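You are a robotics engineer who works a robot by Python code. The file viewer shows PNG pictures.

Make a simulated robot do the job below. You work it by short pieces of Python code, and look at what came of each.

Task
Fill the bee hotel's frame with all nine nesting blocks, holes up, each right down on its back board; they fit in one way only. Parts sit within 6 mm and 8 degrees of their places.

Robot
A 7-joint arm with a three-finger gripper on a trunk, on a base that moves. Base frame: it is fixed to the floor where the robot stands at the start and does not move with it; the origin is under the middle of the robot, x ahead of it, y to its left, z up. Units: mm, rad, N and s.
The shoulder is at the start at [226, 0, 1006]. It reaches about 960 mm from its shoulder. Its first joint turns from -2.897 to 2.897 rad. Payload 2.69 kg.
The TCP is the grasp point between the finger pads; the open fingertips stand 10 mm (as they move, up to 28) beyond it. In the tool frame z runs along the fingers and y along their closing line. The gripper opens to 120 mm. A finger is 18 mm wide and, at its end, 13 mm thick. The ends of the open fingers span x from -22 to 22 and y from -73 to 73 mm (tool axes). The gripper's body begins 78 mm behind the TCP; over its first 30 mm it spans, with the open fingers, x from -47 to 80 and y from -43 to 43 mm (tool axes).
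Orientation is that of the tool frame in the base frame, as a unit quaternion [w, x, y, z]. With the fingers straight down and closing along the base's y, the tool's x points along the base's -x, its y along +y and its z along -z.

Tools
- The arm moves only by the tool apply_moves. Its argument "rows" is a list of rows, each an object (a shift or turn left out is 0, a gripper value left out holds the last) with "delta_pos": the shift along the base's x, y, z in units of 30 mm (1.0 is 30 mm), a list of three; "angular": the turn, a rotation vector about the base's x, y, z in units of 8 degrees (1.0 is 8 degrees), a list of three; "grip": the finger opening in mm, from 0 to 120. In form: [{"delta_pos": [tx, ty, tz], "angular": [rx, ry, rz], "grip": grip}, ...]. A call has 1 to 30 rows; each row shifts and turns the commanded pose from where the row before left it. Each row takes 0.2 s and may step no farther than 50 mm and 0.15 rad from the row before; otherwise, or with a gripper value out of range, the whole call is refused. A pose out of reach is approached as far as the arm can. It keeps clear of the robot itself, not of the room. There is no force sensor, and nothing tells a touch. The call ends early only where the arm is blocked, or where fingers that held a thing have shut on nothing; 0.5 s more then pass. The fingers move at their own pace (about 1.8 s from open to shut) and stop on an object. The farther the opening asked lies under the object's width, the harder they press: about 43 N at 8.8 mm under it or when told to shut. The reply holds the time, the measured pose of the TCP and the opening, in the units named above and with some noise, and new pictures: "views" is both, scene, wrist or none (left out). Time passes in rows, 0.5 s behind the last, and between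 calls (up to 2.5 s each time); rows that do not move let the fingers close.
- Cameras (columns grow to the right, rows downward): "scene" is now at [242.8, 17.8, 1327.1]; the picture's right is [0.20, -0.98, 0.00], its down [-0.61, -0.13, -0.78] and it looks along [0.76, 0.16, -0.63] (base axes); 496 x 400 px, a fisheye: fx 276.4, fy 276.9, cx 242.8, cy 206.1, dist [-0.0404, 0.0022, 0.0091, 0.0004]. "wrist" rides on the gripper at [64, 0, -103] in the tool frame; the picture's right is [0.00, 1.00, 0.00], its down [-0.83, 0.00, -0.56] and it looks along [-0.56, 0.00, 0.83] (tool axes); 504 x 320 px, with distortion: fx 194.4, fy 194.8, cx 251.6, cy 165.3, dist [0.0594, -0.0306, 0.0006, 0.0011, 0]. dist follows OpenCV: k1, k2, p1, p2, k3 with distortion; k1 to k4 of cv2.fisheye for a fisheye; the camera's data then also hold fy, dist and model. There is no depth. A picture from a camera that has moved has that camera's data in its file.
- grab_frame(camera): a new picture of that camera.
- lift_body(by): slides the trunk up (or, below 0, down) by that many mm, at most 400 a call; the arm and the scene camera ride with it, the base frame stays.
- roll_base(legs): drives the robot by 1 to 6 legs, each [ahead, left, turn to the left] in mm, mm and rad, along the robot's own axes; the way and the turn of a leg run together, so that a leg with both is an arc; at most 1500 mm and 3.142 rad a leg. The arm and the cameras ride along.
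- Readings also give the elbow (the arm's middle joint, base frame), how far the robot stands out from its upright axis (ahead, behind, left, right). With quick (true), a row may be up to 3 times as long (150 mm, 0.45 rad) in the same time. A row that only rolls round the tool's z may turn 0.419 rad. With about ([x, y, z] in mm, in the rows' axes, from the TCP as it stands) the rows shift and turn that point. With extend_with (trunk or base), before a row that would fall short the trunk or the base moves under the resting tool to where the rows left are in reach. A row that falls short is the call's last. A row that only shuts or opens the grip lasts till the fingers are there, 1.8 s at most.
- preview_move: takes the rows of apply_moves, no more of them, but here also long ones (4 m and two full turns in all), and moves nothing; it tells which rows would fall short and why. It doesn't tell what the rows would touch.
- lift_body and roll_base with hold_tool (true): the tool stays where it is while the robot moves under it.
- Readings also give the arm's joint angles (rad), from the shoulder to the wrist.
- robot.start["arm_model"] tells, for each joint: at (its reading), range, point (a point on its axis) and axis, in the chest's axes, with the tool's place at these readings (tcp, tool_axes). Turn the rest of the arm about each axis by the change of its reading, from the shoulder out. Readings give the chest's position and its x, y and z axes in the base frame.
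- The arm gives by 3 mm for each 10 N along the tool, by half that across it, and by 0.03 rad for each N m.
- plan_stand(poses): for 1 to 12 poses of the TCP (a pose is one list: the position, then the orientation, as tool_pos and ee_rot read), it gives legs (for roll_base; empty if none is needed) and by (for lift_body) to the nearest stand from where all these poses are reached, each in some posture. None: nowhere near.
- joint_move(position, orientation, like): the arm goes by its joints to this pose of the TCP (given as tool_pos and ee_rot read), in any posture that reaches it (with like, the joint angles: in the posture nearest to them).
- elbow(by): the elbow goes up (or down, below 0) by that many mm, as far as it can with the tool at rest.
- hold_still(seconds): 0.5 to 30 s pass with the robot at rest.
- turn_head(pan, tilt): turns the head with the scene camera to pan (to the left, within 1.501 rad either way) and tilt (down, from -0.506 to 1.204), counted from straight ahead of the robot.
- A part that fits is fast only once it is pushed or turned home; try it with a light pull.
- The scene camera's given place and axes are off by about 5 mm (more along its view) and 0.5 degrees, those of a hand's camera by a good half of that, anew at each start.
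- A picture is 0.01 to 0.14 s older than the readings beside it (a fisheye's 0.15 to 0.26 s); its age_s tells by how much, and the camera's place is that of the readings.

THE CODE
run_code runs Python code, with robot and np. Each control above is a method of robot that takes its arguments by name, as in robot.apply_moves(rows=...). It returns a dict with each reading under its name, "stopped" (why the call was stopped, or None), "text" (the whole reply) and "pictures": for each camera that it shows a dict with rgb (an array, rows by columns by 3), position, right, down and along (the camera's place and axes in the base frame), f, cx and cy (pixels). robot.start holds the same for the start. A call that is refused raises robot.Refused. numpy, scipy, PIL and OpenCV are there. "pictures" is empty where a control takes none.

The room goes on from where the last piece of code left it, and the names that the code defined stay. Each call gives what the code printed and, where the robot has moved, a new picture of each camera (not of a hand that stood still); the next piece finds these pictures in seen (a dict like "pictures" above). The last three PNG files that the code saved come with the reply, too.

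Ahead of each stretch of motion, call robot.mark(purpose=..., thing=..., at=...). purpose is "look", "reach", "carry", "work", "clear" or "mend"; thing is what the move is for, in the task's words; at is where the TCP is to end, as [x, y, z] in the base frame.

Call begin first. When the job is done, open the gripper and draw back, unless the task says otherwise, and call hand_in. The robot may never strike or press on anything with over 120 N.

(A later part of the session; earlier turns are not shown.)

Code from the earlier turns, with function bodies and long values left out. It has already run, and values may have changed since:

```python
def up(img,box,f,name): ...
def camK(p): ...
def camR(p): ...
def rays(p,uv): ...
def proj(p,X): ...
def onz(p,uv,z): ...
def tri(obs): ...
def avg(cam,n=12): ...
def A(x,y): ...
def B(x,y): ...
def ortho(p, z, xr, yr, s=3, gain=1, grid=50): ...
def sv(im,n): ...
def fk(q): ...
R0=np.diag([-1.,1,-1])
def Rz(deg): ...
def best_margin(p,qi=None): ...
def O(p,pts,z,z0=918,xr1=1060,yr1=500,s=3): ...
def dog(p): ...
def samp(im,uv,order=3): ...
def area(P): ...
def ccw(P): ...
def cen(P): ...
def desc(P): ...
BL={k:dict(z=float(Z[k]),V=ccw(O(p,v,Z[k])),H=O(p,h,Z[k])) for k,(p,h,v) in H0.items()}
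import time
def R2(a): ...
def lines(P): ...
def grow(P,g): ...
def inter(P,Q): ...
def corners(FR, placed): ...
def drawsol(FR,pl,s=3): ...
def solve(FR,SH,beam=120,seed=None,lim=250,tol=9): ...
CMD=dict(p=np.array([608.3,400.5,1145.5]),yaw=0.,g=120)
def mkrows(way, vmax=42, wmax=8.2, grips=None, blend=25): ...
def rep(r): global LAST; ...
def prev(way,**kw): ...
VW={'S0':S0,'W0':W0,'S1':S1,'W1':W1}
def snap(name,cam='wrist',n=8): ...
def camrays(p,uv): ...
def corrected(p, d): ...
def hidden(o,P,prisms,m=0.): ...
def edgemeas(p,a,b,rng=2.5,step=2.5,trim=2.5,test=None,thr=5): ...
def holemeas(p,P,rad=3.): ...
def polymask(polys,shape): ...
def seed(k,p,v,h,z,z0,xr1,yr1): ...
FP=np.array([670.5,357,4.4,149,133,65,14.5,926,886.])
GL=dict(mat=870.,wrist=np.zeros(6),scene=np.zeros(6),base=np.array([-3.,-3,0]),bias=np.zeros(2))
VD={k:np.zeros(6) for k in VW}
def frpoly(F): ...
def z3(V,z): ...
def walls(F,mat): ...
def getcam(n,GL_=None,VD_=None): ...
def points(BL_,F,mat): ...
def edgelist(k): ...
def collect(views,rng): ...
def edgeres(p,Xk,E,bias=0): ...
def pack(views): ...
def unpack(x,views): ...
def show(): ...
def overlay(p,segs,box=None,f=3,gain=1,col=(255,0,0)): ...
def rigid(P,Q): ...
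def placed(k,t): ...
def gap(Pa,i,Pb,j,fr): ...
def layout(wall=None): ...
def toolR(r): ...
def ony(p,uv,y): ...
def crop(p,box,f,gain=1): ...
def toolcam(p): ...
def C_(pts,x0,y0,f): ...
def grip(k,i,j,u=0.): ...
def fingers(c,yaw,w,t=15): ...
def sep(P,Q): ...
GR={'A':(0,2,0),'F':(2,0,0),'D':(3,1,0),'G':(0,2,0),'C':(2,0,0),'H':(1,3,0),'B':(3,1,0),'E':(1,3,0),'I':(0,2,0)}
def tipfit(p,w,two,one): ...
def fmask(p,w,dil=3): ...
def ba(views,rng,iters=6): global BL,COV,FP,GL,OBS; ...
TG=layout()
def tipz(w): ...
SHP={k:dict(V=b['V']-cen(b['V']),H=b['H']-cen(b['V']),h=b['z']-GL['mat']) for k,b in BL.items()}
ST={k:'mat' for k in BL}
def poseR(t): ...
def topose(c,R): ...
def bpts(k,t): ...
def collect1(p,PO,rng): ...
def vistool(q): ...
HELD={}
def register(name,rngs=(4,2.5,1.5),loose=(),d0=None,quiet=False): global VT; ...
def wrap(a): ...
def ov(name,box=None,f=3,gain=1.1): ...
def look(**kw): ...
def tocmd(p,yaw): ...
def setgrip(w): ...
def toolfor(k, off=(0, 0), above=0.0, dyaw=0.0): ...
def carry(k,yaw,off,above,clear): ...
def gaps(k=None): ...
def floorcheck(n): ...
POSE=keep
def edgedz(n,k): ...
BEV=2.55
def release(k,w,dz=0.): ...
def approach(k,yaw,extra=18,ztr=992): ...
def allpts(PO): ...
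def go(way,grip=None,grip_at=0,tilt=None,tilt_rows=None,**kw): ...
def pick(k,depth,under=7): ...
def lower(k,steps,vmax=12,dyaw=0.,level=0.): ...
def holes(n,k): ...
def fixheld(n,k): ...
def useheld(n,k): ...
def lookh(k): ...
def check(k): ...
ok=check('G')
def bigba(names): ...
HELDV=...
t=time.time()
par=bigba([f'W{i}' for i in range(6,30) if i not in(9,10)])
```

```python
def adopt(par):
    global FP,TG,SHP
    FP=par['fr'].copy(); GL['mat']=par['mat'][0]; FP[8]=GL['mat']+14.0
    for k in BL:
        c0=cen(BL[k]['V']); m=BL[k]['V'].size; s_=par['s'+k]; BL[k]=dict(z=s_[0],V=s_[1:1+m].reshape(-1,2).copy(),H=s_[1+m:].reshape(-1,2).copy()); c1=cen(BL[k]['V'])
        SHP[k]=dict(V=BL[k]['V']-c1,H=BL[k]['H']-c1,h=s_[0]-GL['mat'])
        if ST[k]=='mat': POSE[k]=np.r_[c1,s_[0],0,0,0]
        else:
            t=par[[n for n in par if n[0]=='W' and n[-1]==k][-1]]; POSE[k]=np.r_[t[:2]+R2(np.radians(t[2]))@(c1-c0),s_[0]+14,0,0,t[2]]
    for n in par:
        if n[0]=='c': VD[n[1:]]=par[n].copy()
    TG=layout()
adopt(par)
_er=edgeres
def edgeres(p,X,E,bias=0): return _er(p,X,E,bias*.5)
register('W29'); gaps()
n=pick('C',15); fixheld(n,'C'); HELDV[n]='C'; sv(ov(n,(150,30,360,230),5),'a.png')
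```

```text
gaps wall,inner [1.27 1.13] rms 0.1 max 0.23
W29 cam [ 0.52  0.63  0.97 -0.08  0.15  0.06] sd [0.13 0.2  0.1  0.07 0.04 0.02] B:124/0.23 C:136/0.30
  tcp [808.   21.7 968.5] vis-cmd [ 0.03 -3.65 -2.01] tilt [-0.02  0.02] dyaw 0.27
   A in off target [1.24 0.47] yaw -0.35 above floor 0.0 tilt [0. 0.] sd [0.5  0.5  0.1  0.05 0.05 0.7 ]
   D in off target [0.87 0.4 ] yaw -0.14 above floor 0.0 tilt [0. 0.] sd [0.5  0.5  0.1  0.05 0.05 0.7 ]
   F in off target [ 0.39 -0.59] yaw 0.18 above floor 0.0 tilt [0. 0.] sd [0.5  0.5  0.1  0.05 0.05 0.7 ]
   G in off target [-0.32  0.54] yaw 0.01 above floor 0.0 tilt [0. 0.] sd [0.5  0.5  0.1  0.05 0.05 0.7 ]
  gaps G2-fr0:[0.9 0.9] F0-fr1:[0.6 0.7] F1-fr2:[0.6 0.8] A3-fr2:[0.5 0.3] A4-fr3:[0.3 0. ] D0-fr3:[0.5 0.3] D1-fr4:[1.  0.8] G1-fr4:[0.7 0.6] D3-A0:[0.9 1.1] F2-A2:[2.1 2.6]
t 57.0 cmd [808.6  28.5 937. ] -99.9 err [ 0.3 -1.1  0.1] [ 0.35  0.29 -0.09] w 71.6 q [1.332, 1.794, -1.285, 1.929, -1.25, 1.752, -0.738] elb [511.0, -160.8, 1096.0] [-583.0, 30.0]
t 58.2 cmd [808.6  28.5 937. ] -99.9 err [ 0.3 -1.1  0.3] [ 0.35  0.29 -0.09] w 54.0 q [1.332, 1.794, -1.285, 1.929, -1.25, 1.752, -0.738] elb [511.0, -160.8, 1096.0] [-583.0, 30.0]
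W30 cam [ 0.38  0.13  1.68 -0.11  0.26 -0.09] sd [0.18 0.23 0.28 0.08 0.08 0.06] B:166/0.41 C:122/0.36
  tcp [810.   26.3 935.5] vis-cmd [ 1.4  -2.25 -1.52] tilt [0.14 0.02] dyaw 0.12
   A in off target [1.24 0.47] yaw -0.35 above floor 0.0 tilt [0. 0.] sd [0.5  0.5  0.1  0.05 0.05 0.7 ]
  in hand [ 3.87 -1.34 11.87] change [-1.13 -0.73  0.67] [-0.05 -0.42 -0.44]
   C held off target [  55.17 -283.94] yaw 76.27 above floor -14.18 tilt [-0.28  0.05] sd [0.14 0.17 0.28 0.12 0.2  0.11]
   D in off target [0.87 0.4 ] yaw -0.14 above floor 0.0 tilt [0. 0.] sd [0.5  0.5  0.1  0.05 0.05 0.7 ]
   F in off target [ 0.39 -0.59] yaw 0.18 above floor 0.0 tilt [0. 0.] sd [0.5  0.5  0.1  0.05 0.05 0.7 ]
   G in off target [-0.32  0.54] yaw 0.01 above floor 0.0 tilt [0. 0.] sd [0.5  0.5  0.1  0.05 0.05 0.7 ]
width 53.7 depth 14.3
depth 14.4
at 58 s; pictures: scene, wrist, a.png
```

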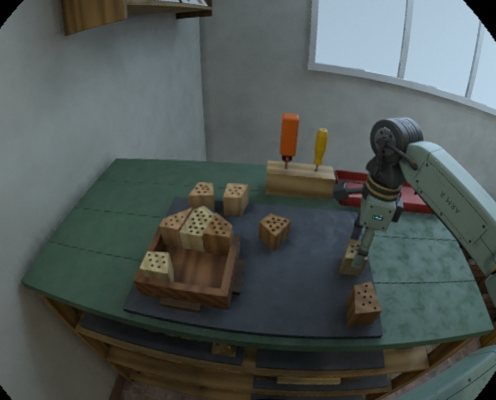

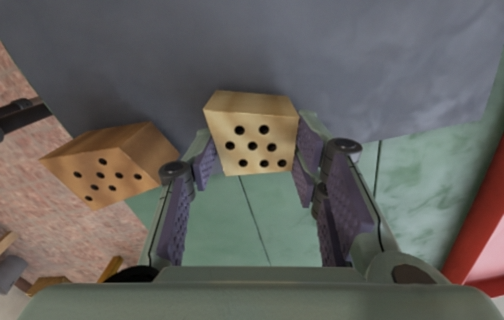

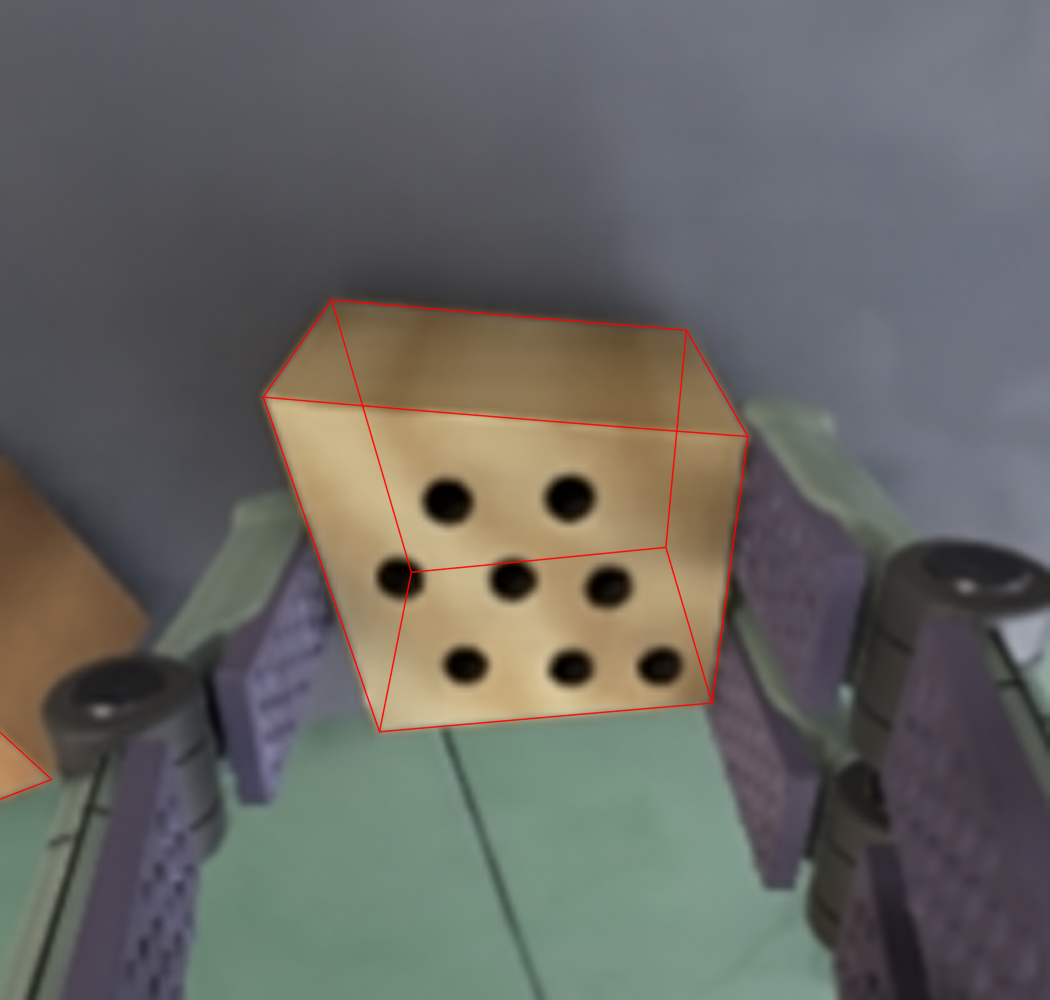

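```python
def lookh(k): n=look(quiet=True); HELDV[n]=k; print(n,'vis-cmd',(VT[0]-CMD['p']).round(1),'fit',(POSE[k][:2]-TG[k][:2]).round(2),round(wrap(POSE[k][5]-TG[k][2]),2),POSE[k][3:5].round(2)); useheld(n,k); return n
useheld(n,'C')
if carry('C',-176,(-7,4),39,959): n=lookh('C'); sv(ov(n),'a.png')
```

```text
HELD C slip px 0.0 off [  55.17 -283.93] yaw 76.34 above -14.08 tilt [-0.05  0.01]
  gaps C2-fr1:[-288.8 -288.8] F3-C3:[-28.3 -28.3] C3-A1:[1194.6 1194.6]
14 every row is in reach
t 61.4 cmd [742.  319.  990.1] -176.2 err [ 0.2 -0.7  0.2] [-0.12  0.11 -0.11] w 54.0 q [0.74, 1.981, -1.187, 2.037, -1.03, 1.702, 1.347] elb [657.9, -27.5, 1160.5] [-583.0, 30.0]
W31 vis-cmd [ 0.1 -2.7 -0.6] fit [-9.23  3.41] -0.51 [ 0.53 -0.84]
HELD C slip px 0.08 off [-8.27  3.5 ] yaw -0.11 above 39.96 tilt [-0.14  0.1 ]
  gaps C2-fr1:[5.3 5.3] F3-C3:[ 9.5 10. ] C3-A1:[10.1 10.1]
at 61 s; pictures: scene, wrist, a.png
```

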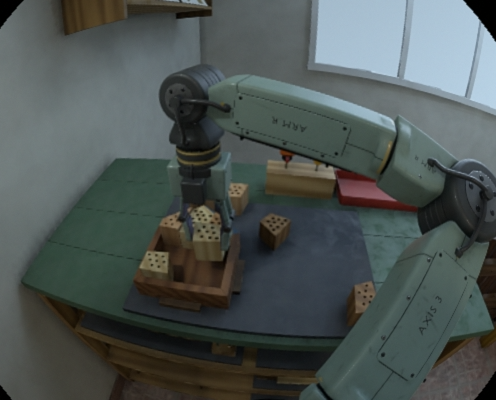

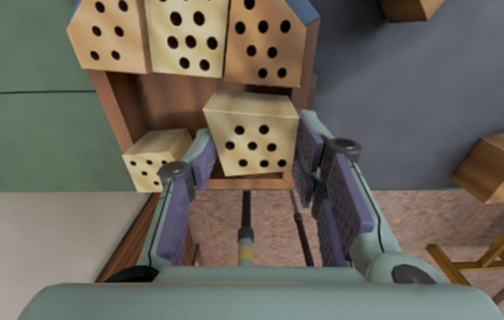

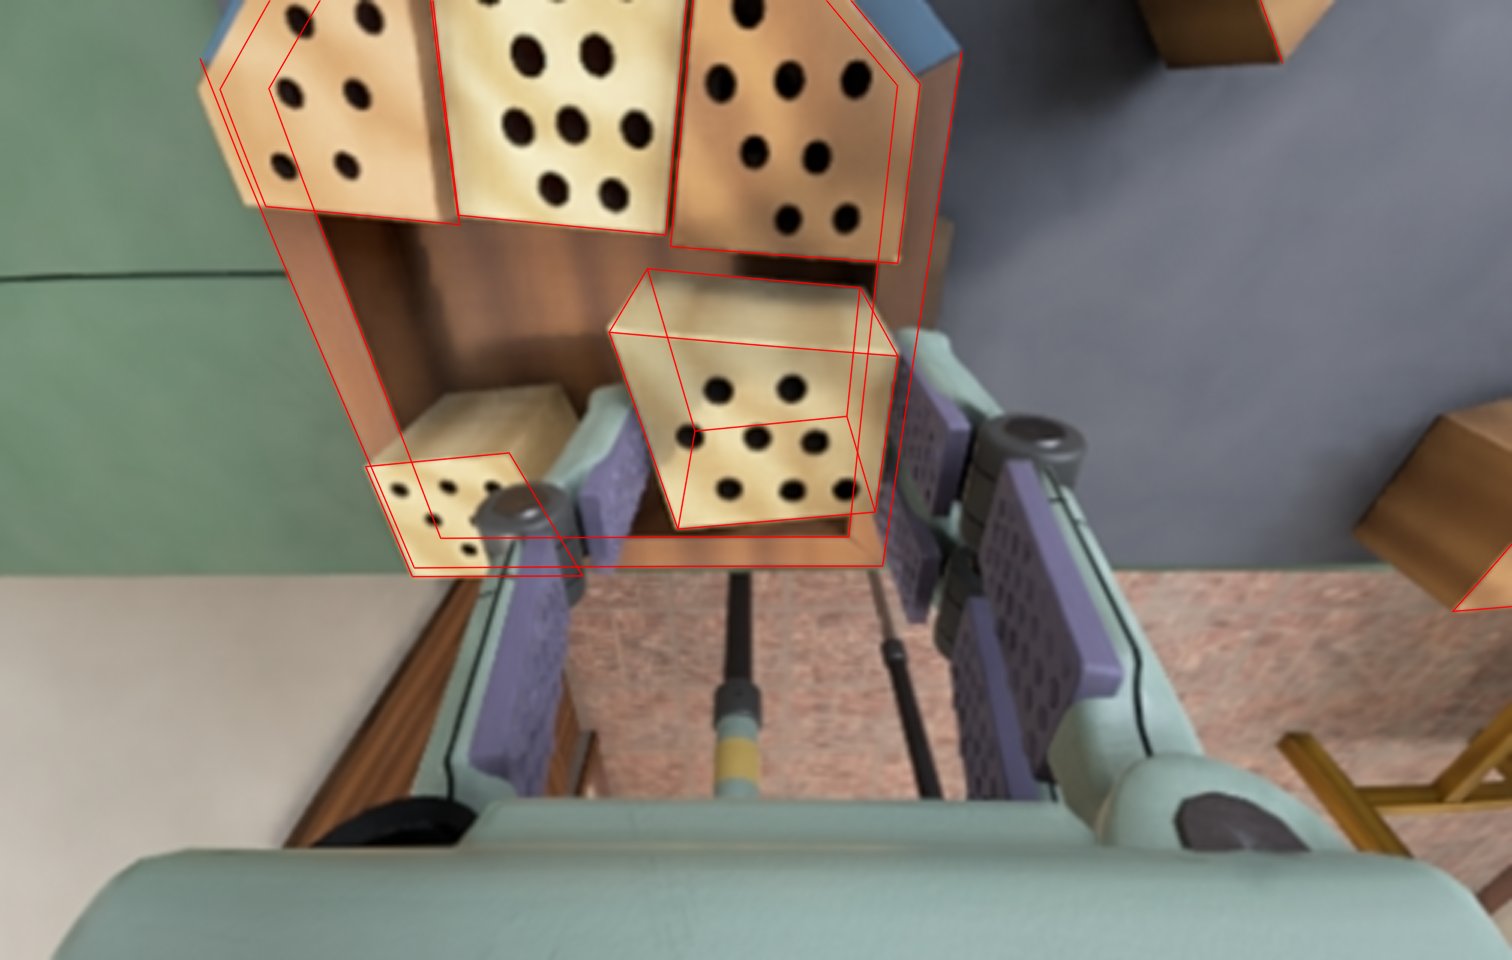

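```python
lower('C',[((-5,2.8),26),((1.2,-.5),5),((1.2,-.5),-.6)],vmax=11); n=lookh('C')
```

```text
t 62.9 cmd [751.6 315.1 949.6] -176.1 err [-0.9 -0.3  1. ] [ 0.    0.   -0.22] w 54.0 q [0.749, 1.936, -1.264, 2.082, -1.105, 1.644, 1.34] elb [660.9, -35.2, 1142.2] [-583.0, 30.0]
W32 vis-cmd [-0.6 -2.8  0.4] fit [ 0.89 -0.51] -0.47 [-0.28  0.02]
HELD C slip px 0.13 off [ 0.64 -0.5 ] yaw -0.02 above 0.39 tilt [-0.19  0.02]
  gaps C2-fr1:[0.6 0.7] F3-C3:[0.6 1.2] C3-A1:[1.1 1.1]
at 63 s; pictures: scene, wrist
```

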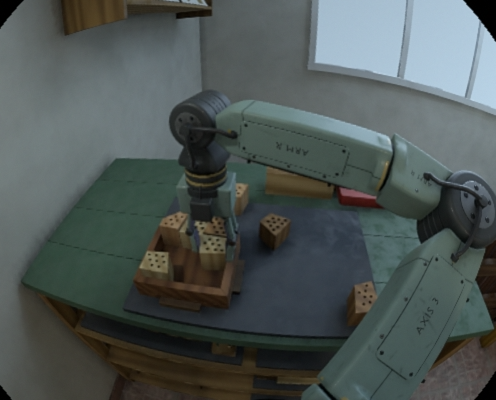

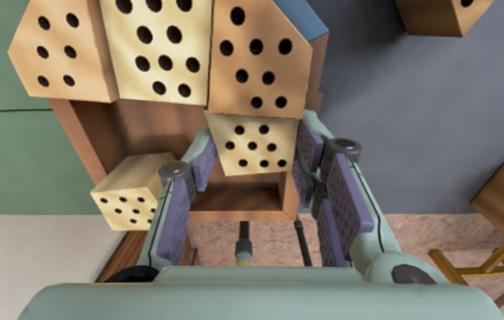

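```python
release('C',63); ok=check('C')
GR['H']=(1,3,4.5)
g=grip('H',*GR['H']); print(g,[sep(f,BL['I']['V']) for f in fingers(g['c'],g['yaw'],63)])
if ok and approach('H',-188,extra=63-g['w']): n=look(quiet=True); print(VT[0]-CMD['p']); sv(ov(n),'a.png')
```

```text
t 63.4 cmd [751.6 315.1 949.6] -176.1 err [-0.4 -1.9 -1.1] [ 0.12 -0.23 -0.34] w 63.2 q [0.752, 1.934, -1.264, 2.086, -1.107, 1.641, 1.342] elb [660.7, -34.8, 1144.3] [-583.0, 30.0]
C free: off [ 0.76 -0.72] yaw -0.62 above 0.76 tilt [ 0.31 -0.41]
  gaps C2-fr1:[0.7 0.4] F3-C3:[0.2 1.4] C3-A1:[0.7 0.7]
{'c': array([953.87266727, 317.56338183]), 'yaw': np.float64(-188.4643858443692), 'w': np.float64(50.019702875918185), 'two': array([-27.6,  28.3]), 'one': array([-40.5,  17.2]), 'touch': 9} [np.float64(70.55751032072163), np.float64(8.441191179578526)]
8 every row is in reach
t 65.5 cmd [953.9 317.6 975.7] -188.5 err [ 0.5 -1.4  0.5] [0.  0.  0.2] w 63.2 q [0.443, 1.932, -1.475, 1.316, -1.237, 1.749, 1.061] elb [712.6, 53.1, 1137.5] [-583.0, 30.0]
[-0.95229105 -3.3709909   0.17807656]
at 65 s; pictures: scene, wrist, a.png
```

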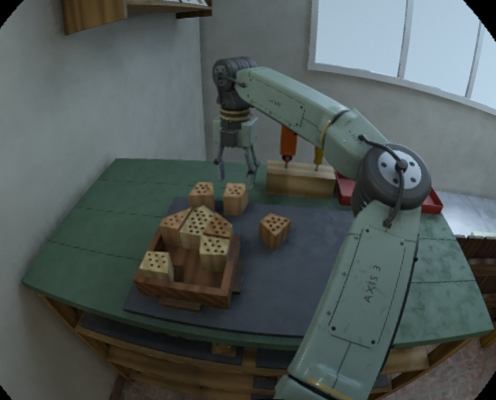

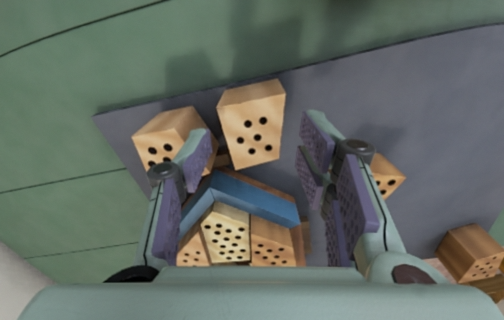

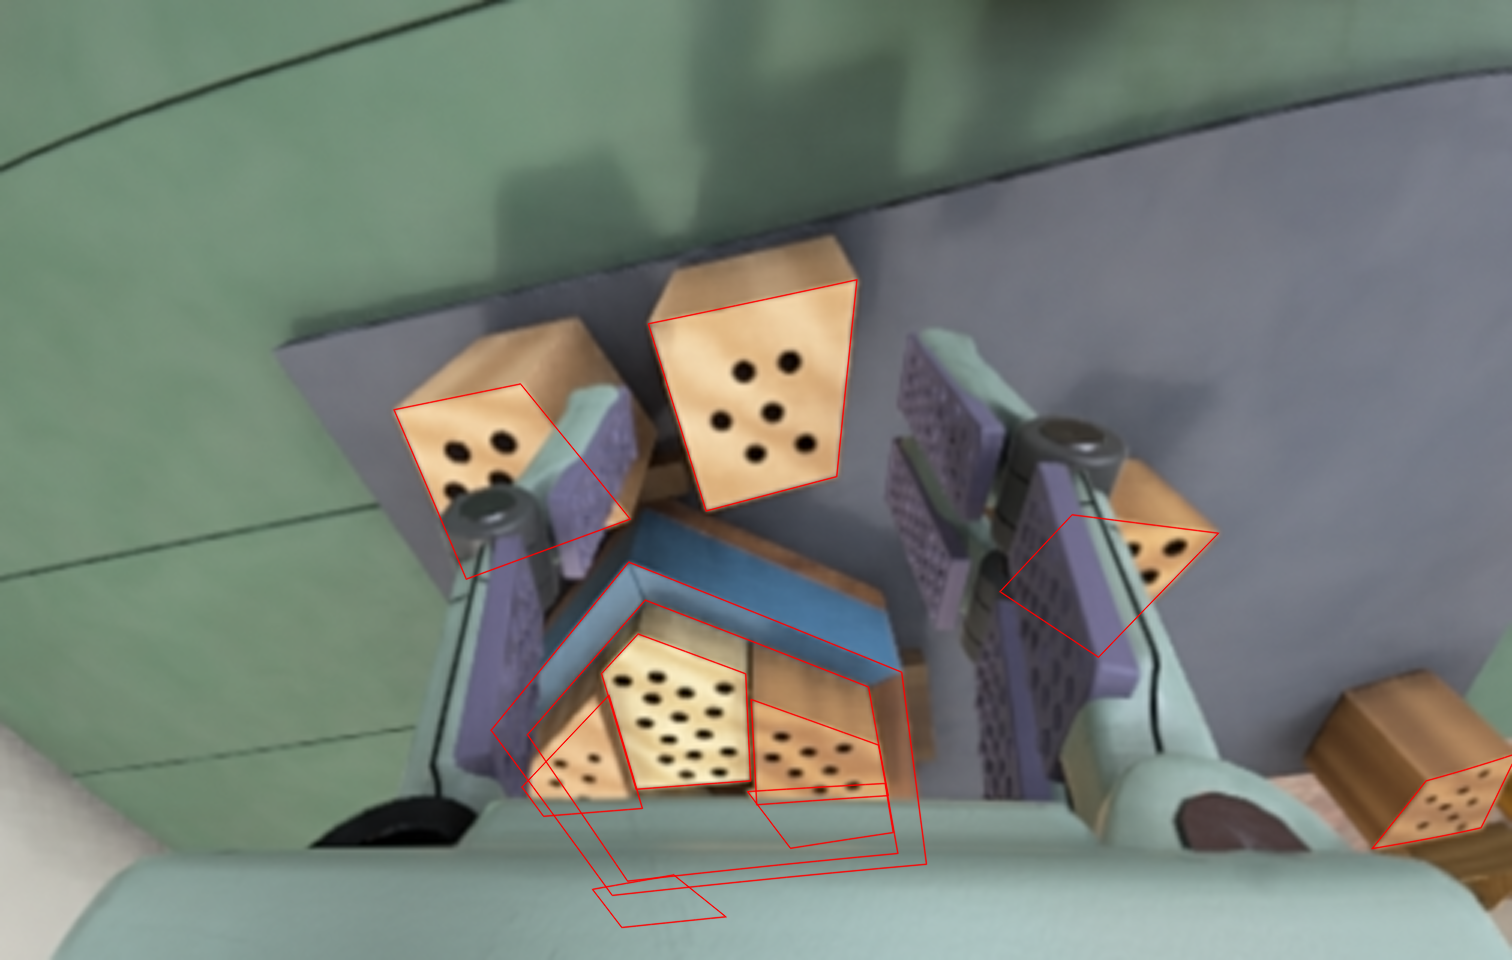

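```python
def pick(k,depth,under=7):
    POSE[k]=np.r_[cen(BL[k]['V']),BL[k]['z'],0,0,0]
    g=grip(k,*GR[k]); tp=np.r_[g['c'],POSE[k][2]-depth+tipz(g['w'])]
    robot.mark(purpose='reach',thing='nesting block '+k,at=tp.round(1).tolist())
    tl=topose(VT[0],VT[1]@R0.T)[3:5]
    go([tocmd(tp+[0,0,depth+2],g['yaw']),tocmd(tp,g['yaw'])],vmax=20,blend=3,tilt=-tl*.7 if np.linalg.norm(tl)>.3 else None); setgrip(g['w']-under)
    R=Rz(g['yaw'])@R0; HELD.update(c=R.T@(POSE[k][:3]-tp),R=R.T@poseR(POSE[k])); ST[k]='held'
    n=look(quiet=True); HELDV[n]=k; print('width',g['w'].round(1),'free fit',(POSE[k]-np.r_[cen(BL[k]['V']),BL[k]['z'],0,0,0]).round(2)); fixheld(n,k); useheld(n,k); print(HELD['c'].round(1)); return n
n=pick('H',15); sv(ov(n,(150,30,360,230),5),'a.png')
```

```text
t 66.6 cmd [954.8 320.9 941.1] -188.8 err [-0.5 -1.9 -1. ] [ 0.    0.   -0.06] w 63.2 q [0.45, 1.89, -1.508, 1.363, -1.267, 1.695, 1.091] elb [715.6, 52.4, 1120.8] [-583.0, 30.0]
t 67.9 cmd [954.8 320.9 941.1] -188.8 err [-0.7 -1.7 -0.8] [ 0.12  0.11 -0.06] w 50.1 q [0.45, 1.89, -1.506, 1.363, -1.267, 1.695, 1.091] elb [715.6, 52.4, 1120.8] [-583.0, 30.0]
width 50.0 free fit [ 0.13  1.29  0.1   0.29 -0.11 -0.06]
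depth 16.0
HELD H slip px 0.0 off [247.46  11.7 ] yaw 179.42 above -13.96 tilt [ 0.01 -0.04]
  gaps H2-fr0:[303.2 303.6] H3-fr1:[42.6 42.6] H0-C1:[-185.8 -185.8]
[-5.   0.9 10.5]
at 68 s; pictures: scene, wrist, a.png
```

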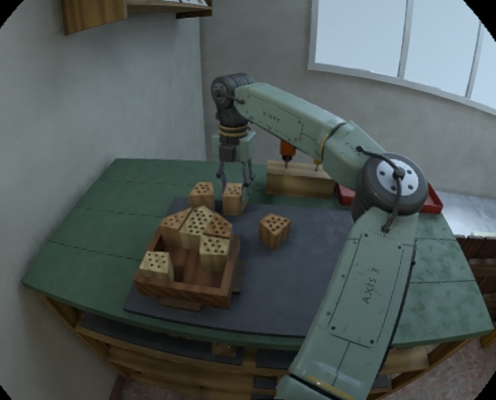

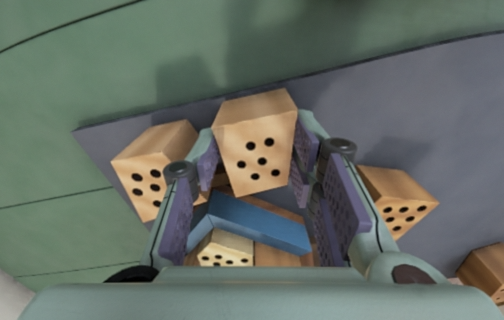

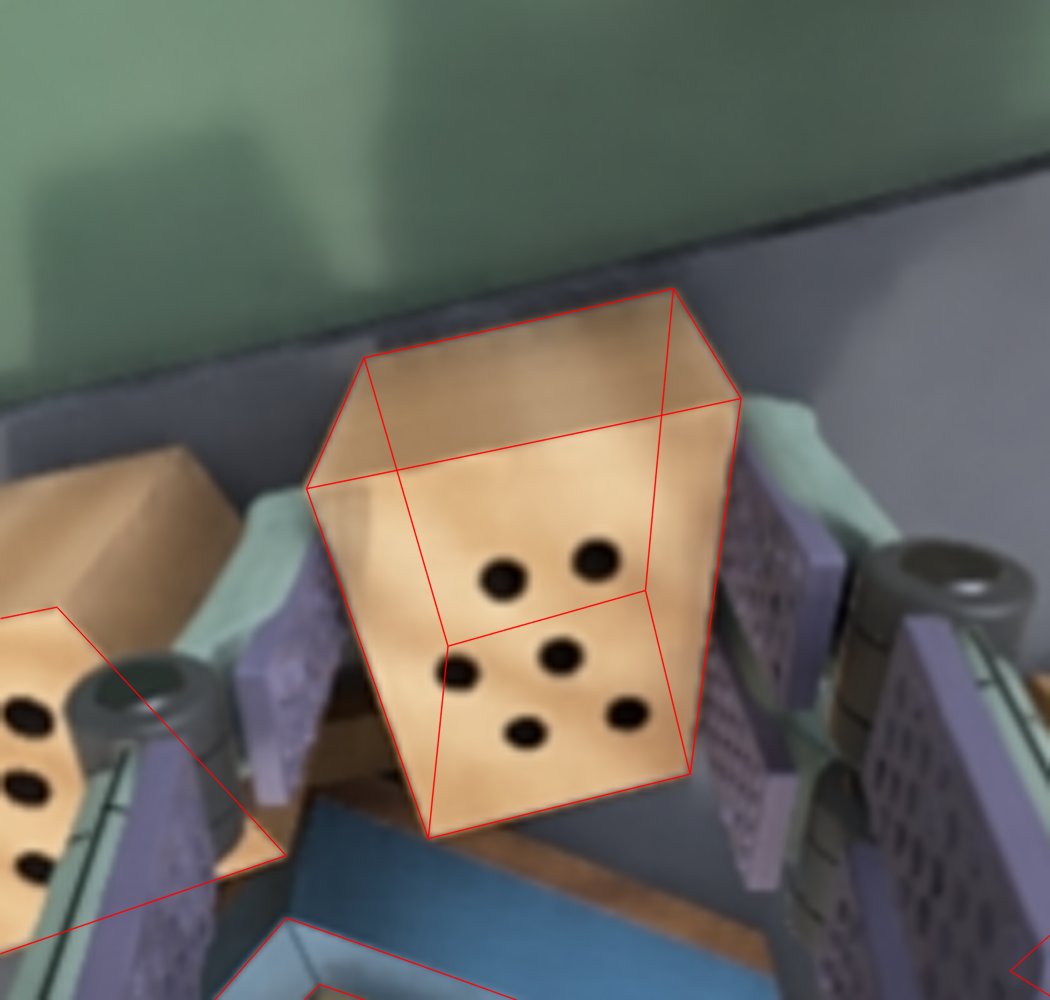

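```python
if carry('H',-8,(-.8,.3),57.5,959): n=lookh('H'); sv(ov(n),'a.png')
```

```text
26 every row is in reach
t 73.6 cmd [ 696.5  309.2 1012.6] -8.2 err [-1.1 -0.8 -0.4] [0.01 0.11 0.17] w 50.1 q [0.714, 1.862, -1.007, 2.133, -1.002, 1.854, -1.415] elb [672.2, -31.4, 1125.4] [-583.0, 30.0]
W36 vis-cmd [-1.4 -0.3 -1.2] fit [-1.6   3.02] -0.25 [0.03 0.09]
HELD H slip px 0.04 off [-1.62  2.97] yaw -0.0 above 57.1 tilt [ 0.19 -0.01]
  gaps H2-fr0:[-0.1 -0.1] H3-fr1:[4.5 4.5] H0-C1:[2.6 2.9]
at 74 s; pictures: scene, wrist, a.png
```

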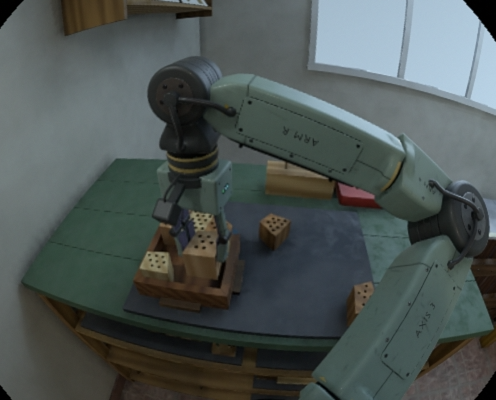

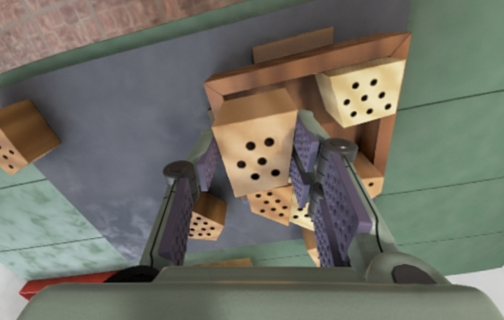

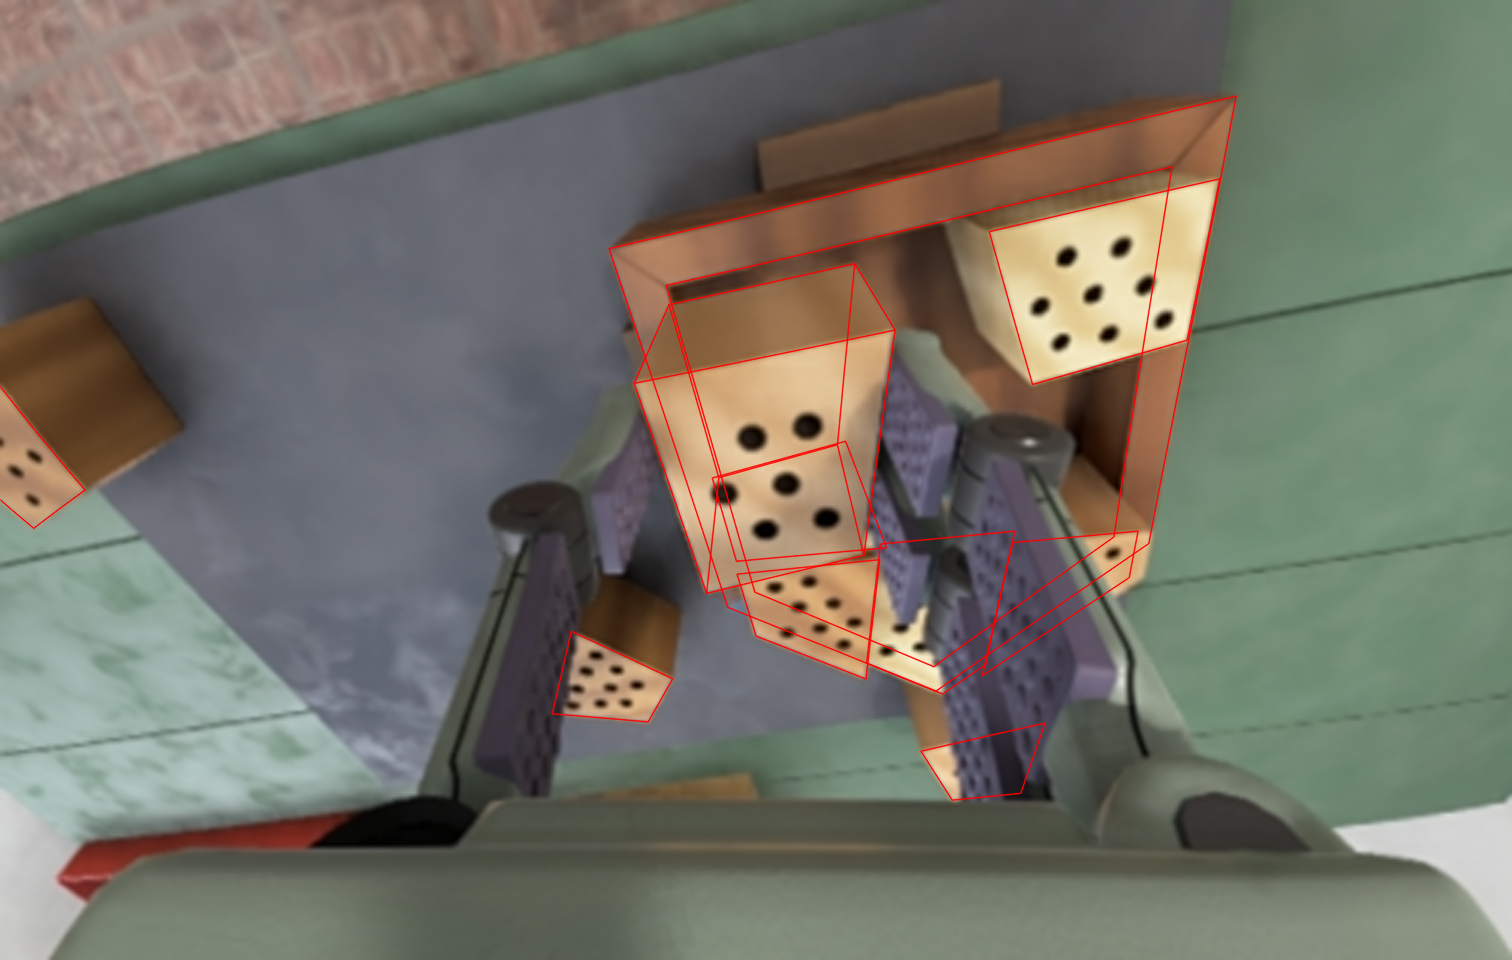

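```python
lower('H',[((-.2,2),42),((-.1,1.4),25),((-.5,-.8),5),((-.5,-.8),-.5)],vmax=11); n=lookh('H')
```

```text
t 75.3 cmd [697.6 305.3 955. ] -8.2 err [ 0.1 -1.2  1. ] [ 0.23 -0.02  0.17] w 50.1 q [0.775, 1.841, -1.131, 2.236, -1.082, 1.724, -1.44] elb [662.2, -49.9, 1120.8] [-583.0, 30.0]
W37 vis-cmd [-1.3 -0.3 -0.4] fit [-0.37 -0.87] -0.22 [0.33 0.22]
HELD H slip px 0.03 off [-0.42 -0.94] yaw 0.01 above 0.32 tilt [0.2  0.12]
  gaps H2-fr0:[0.6 0.7] H3-fr1:[0.5 0.5] H0-C1:[2.2 2.3]
at 75 s; pictures: scene, wrist
```

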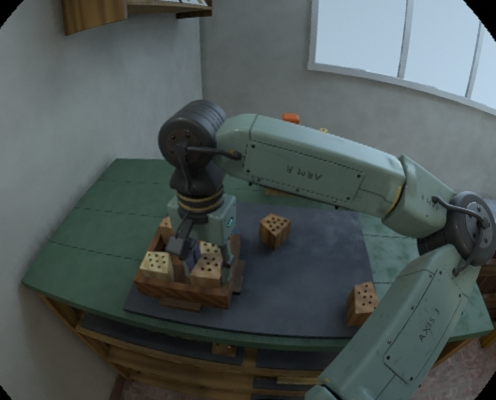

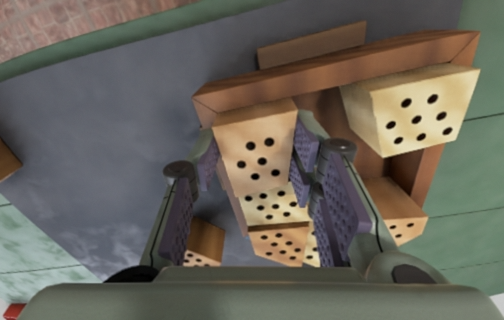

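```python
release('H',60); ok=check('H')
GR['B']=(3,1,2.5)
if ok and approach('B',0): n=look(quiet=True); print(VT[0]-CMD['p']); sv(ov(n),'a.png')
```

```text
t 75.8 cmd [697.6 305.3 955. ] -8.2 err [-0.8 -1.9  0. ] [ 0.34 -0.02  0.17] w 60.0 q [0.777, 1.84, -1.129, 2.238, -1.082, 1.724, -1.443] elb [661.9, -49.5, 1115.1] [-583.0, 30.0]
H free: off [-0.32 -0.55] yaw -0.34 above 0.39 tilt [-1.07  0.26]
  gaps H2-fr0:[1.1 0.8] H3-fr1:[0.9 0.5] H0-C1:[2.2 2. ]
10 every row is in reach
t 78.2 cmd [690.9  18.1 967.3] 0.2 err [-2.3 -1.7  0.9] [ 0.23  0.12 -0.12] w 66.2 q [1.672, 1.85, -1.103, 2.213, -1.058, 1.752, -2.489] elb [392.3, -174.2, 1120.2] [-583.0, 30.0]
[-1.83047057 -3.58849583 -0.38077549]
at 78 s; pictures: scene, wrist, a.png
```

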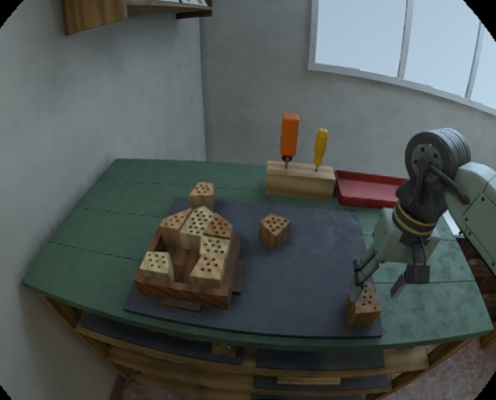

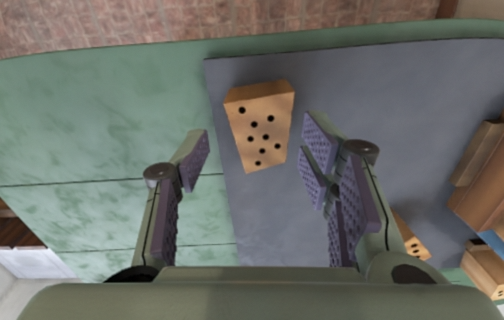

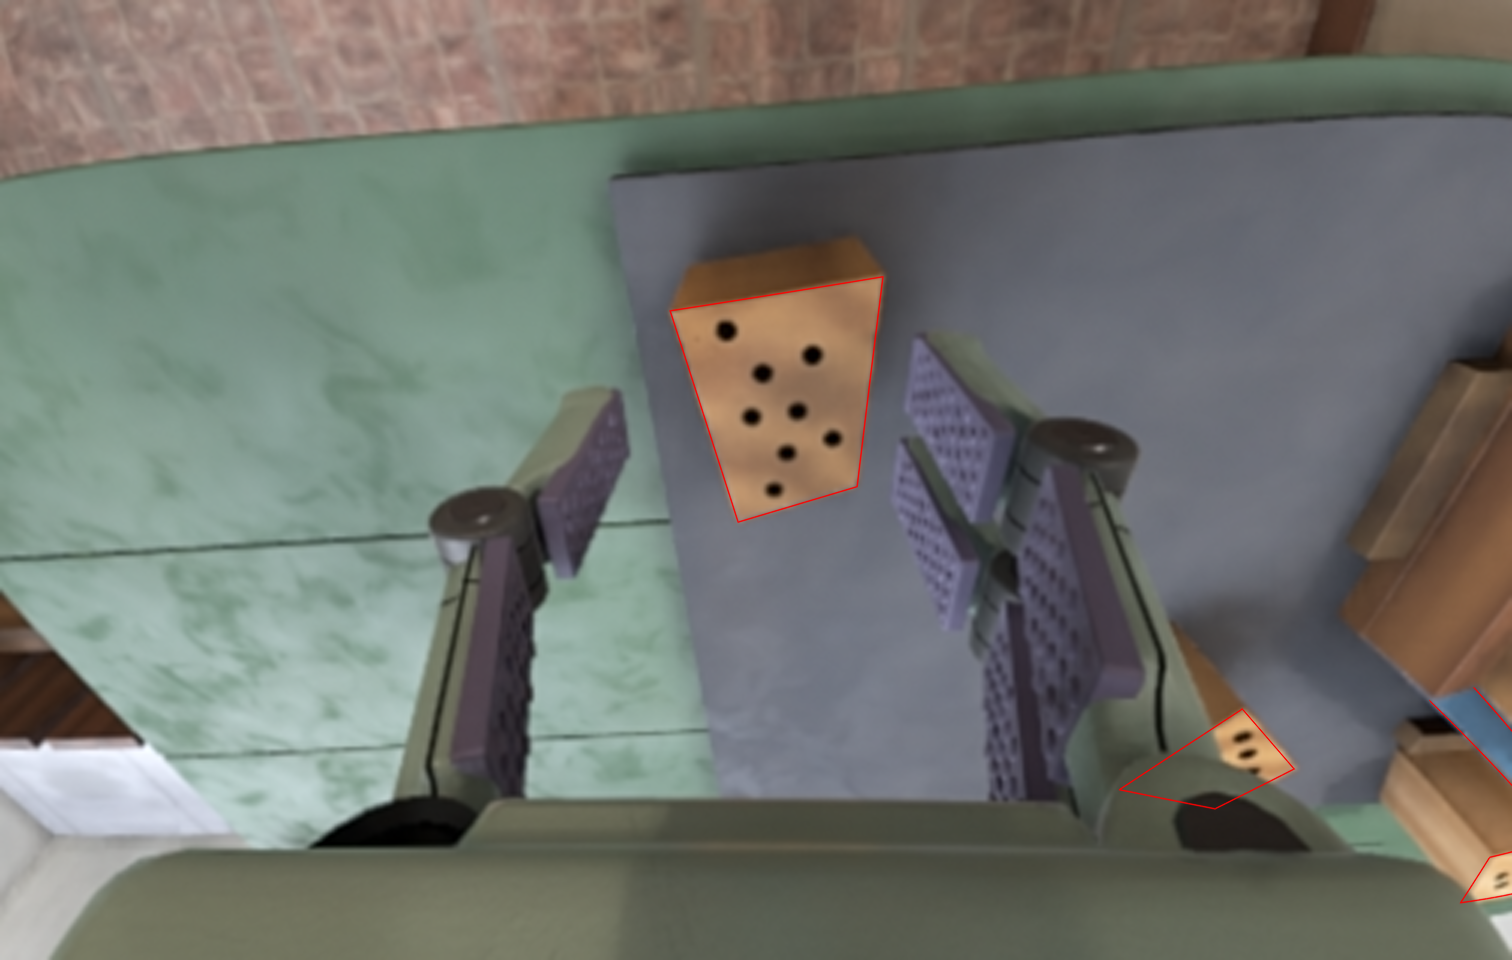

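```python
n=pick('B',14); print(VD[n].round(2),VT[0]-CMD['p']); sv(ov(n,(150,30,360,230),5),'a.png')
```

```text
t 79.5 cmd [692.7  21.7 934.4] 0.1 err [-0.7 -1.4 -0.5] [ 0.11  0.   -0.02] w 66.2 q [1.658, 1.812, -1.173, 2.262, -1.127, 1.707, -2.461] elb [396.5, -180.6, 1104.1] [-583.0, 30.0]
t 80.4 cmd [692.7  21.7 934.4] 0.1 err [-0.7 -1.4 -0.5] [ 0.11  0.   -0.02] w 47.8 q [1.658, 1.812, -1.173, 2.262, -1.127, 1.707, -2.459] elb [396.5, -180.6, 1104.1] [-583.0, 30.0]
width 48.6 free fit [-2.07  0.5   1.12 -0.36  0.64 -0.31]
depth 15.0
HELD B slip px 0.0 off [ -54.64 -393.26] yaw -170.3 above -13.39 tilt [-0.02  0.11]
  gaps B1-fr4:[433.8 427.8] D2-B0:[-117.4 -117.4] B0-A1:[167.9 167.9] B2-G0:[-122.1 -122.1]
[-0.6  0.3 11.8]
[ 0.04  0.04  0.09 -0.01  0.    0.  ] [-1.73592757 -1.94047697 -0.7054741 ]
at 80 s; pictures: scene, wrist, a.png
```

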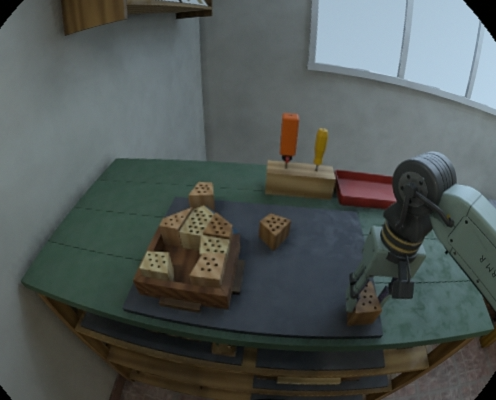

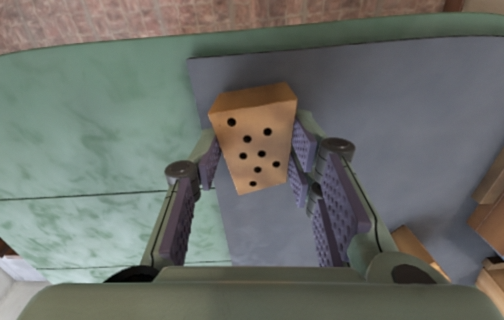

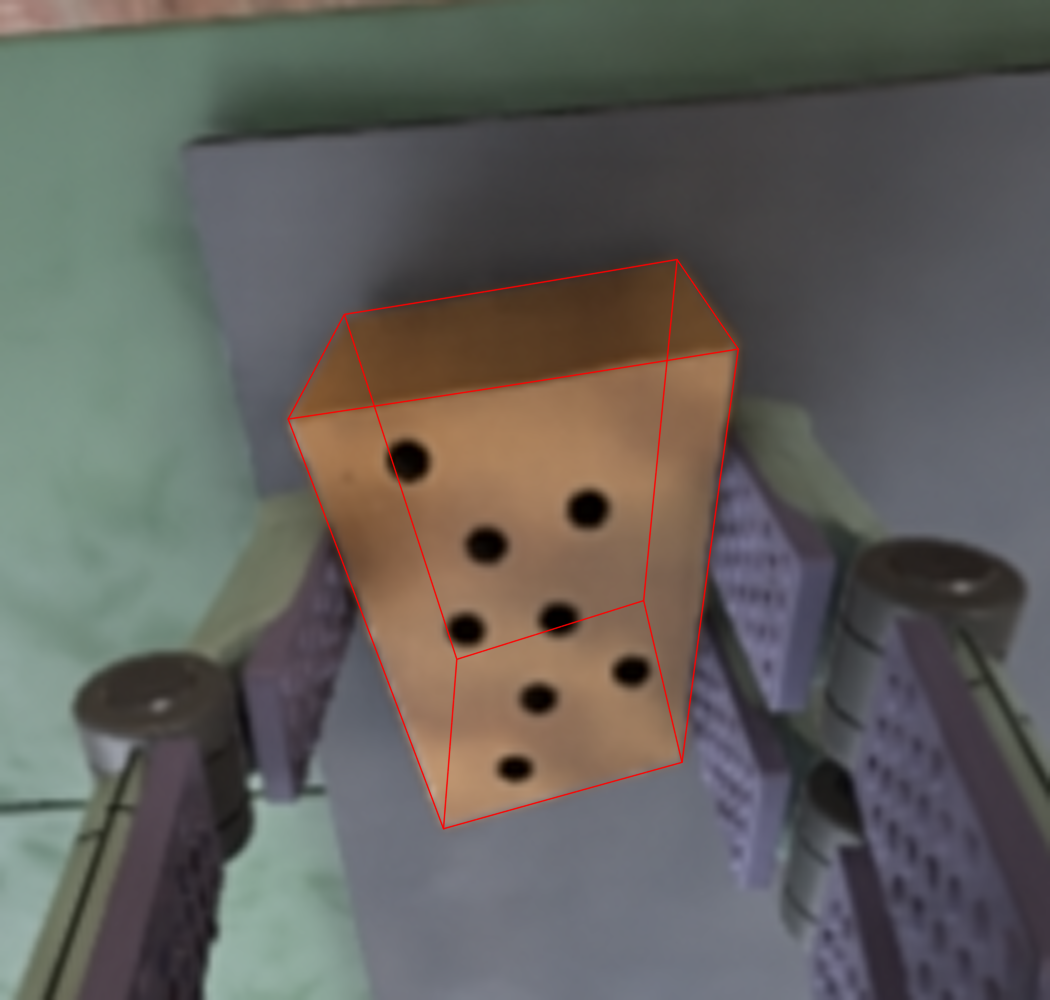

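```python
if carry('B',-190,(0,2.8),61.5,959): n=lookh('B'); sv(ov(n),'a.png')
```

```text
27 every row is in reach
t 86.3 cmd [ 748.4  418.3 1009.3] -189.6 err [-0.9 -1.1 -0.7] [ 0.44 -0.27  0.04] w 47.8 q [0.421, 1.99, -1.237, 1.843, -1.075, 1.744, 1.702] elb [705.2, 64.3, 1164.8] [-583.0, 30.0]
W41 vis-cmd [-1.4 -1.9 -1.2] fit [0.3 2.7] 0.34 [ 0.17 -1.77]
HELD B slip px 0.06 off [0.31 2.92] yaw 0.26 above 61.0 tilt [ 0.29 -0.46]
  gaps B1-fr4:[-1.9 -1.6] D2-B0:[ 1.5 -0.1] B0-A1:[1.7 1.7] B2-G0:[2.2 2.4]
at 86 s; pictures: scene, wrist, a.png
```

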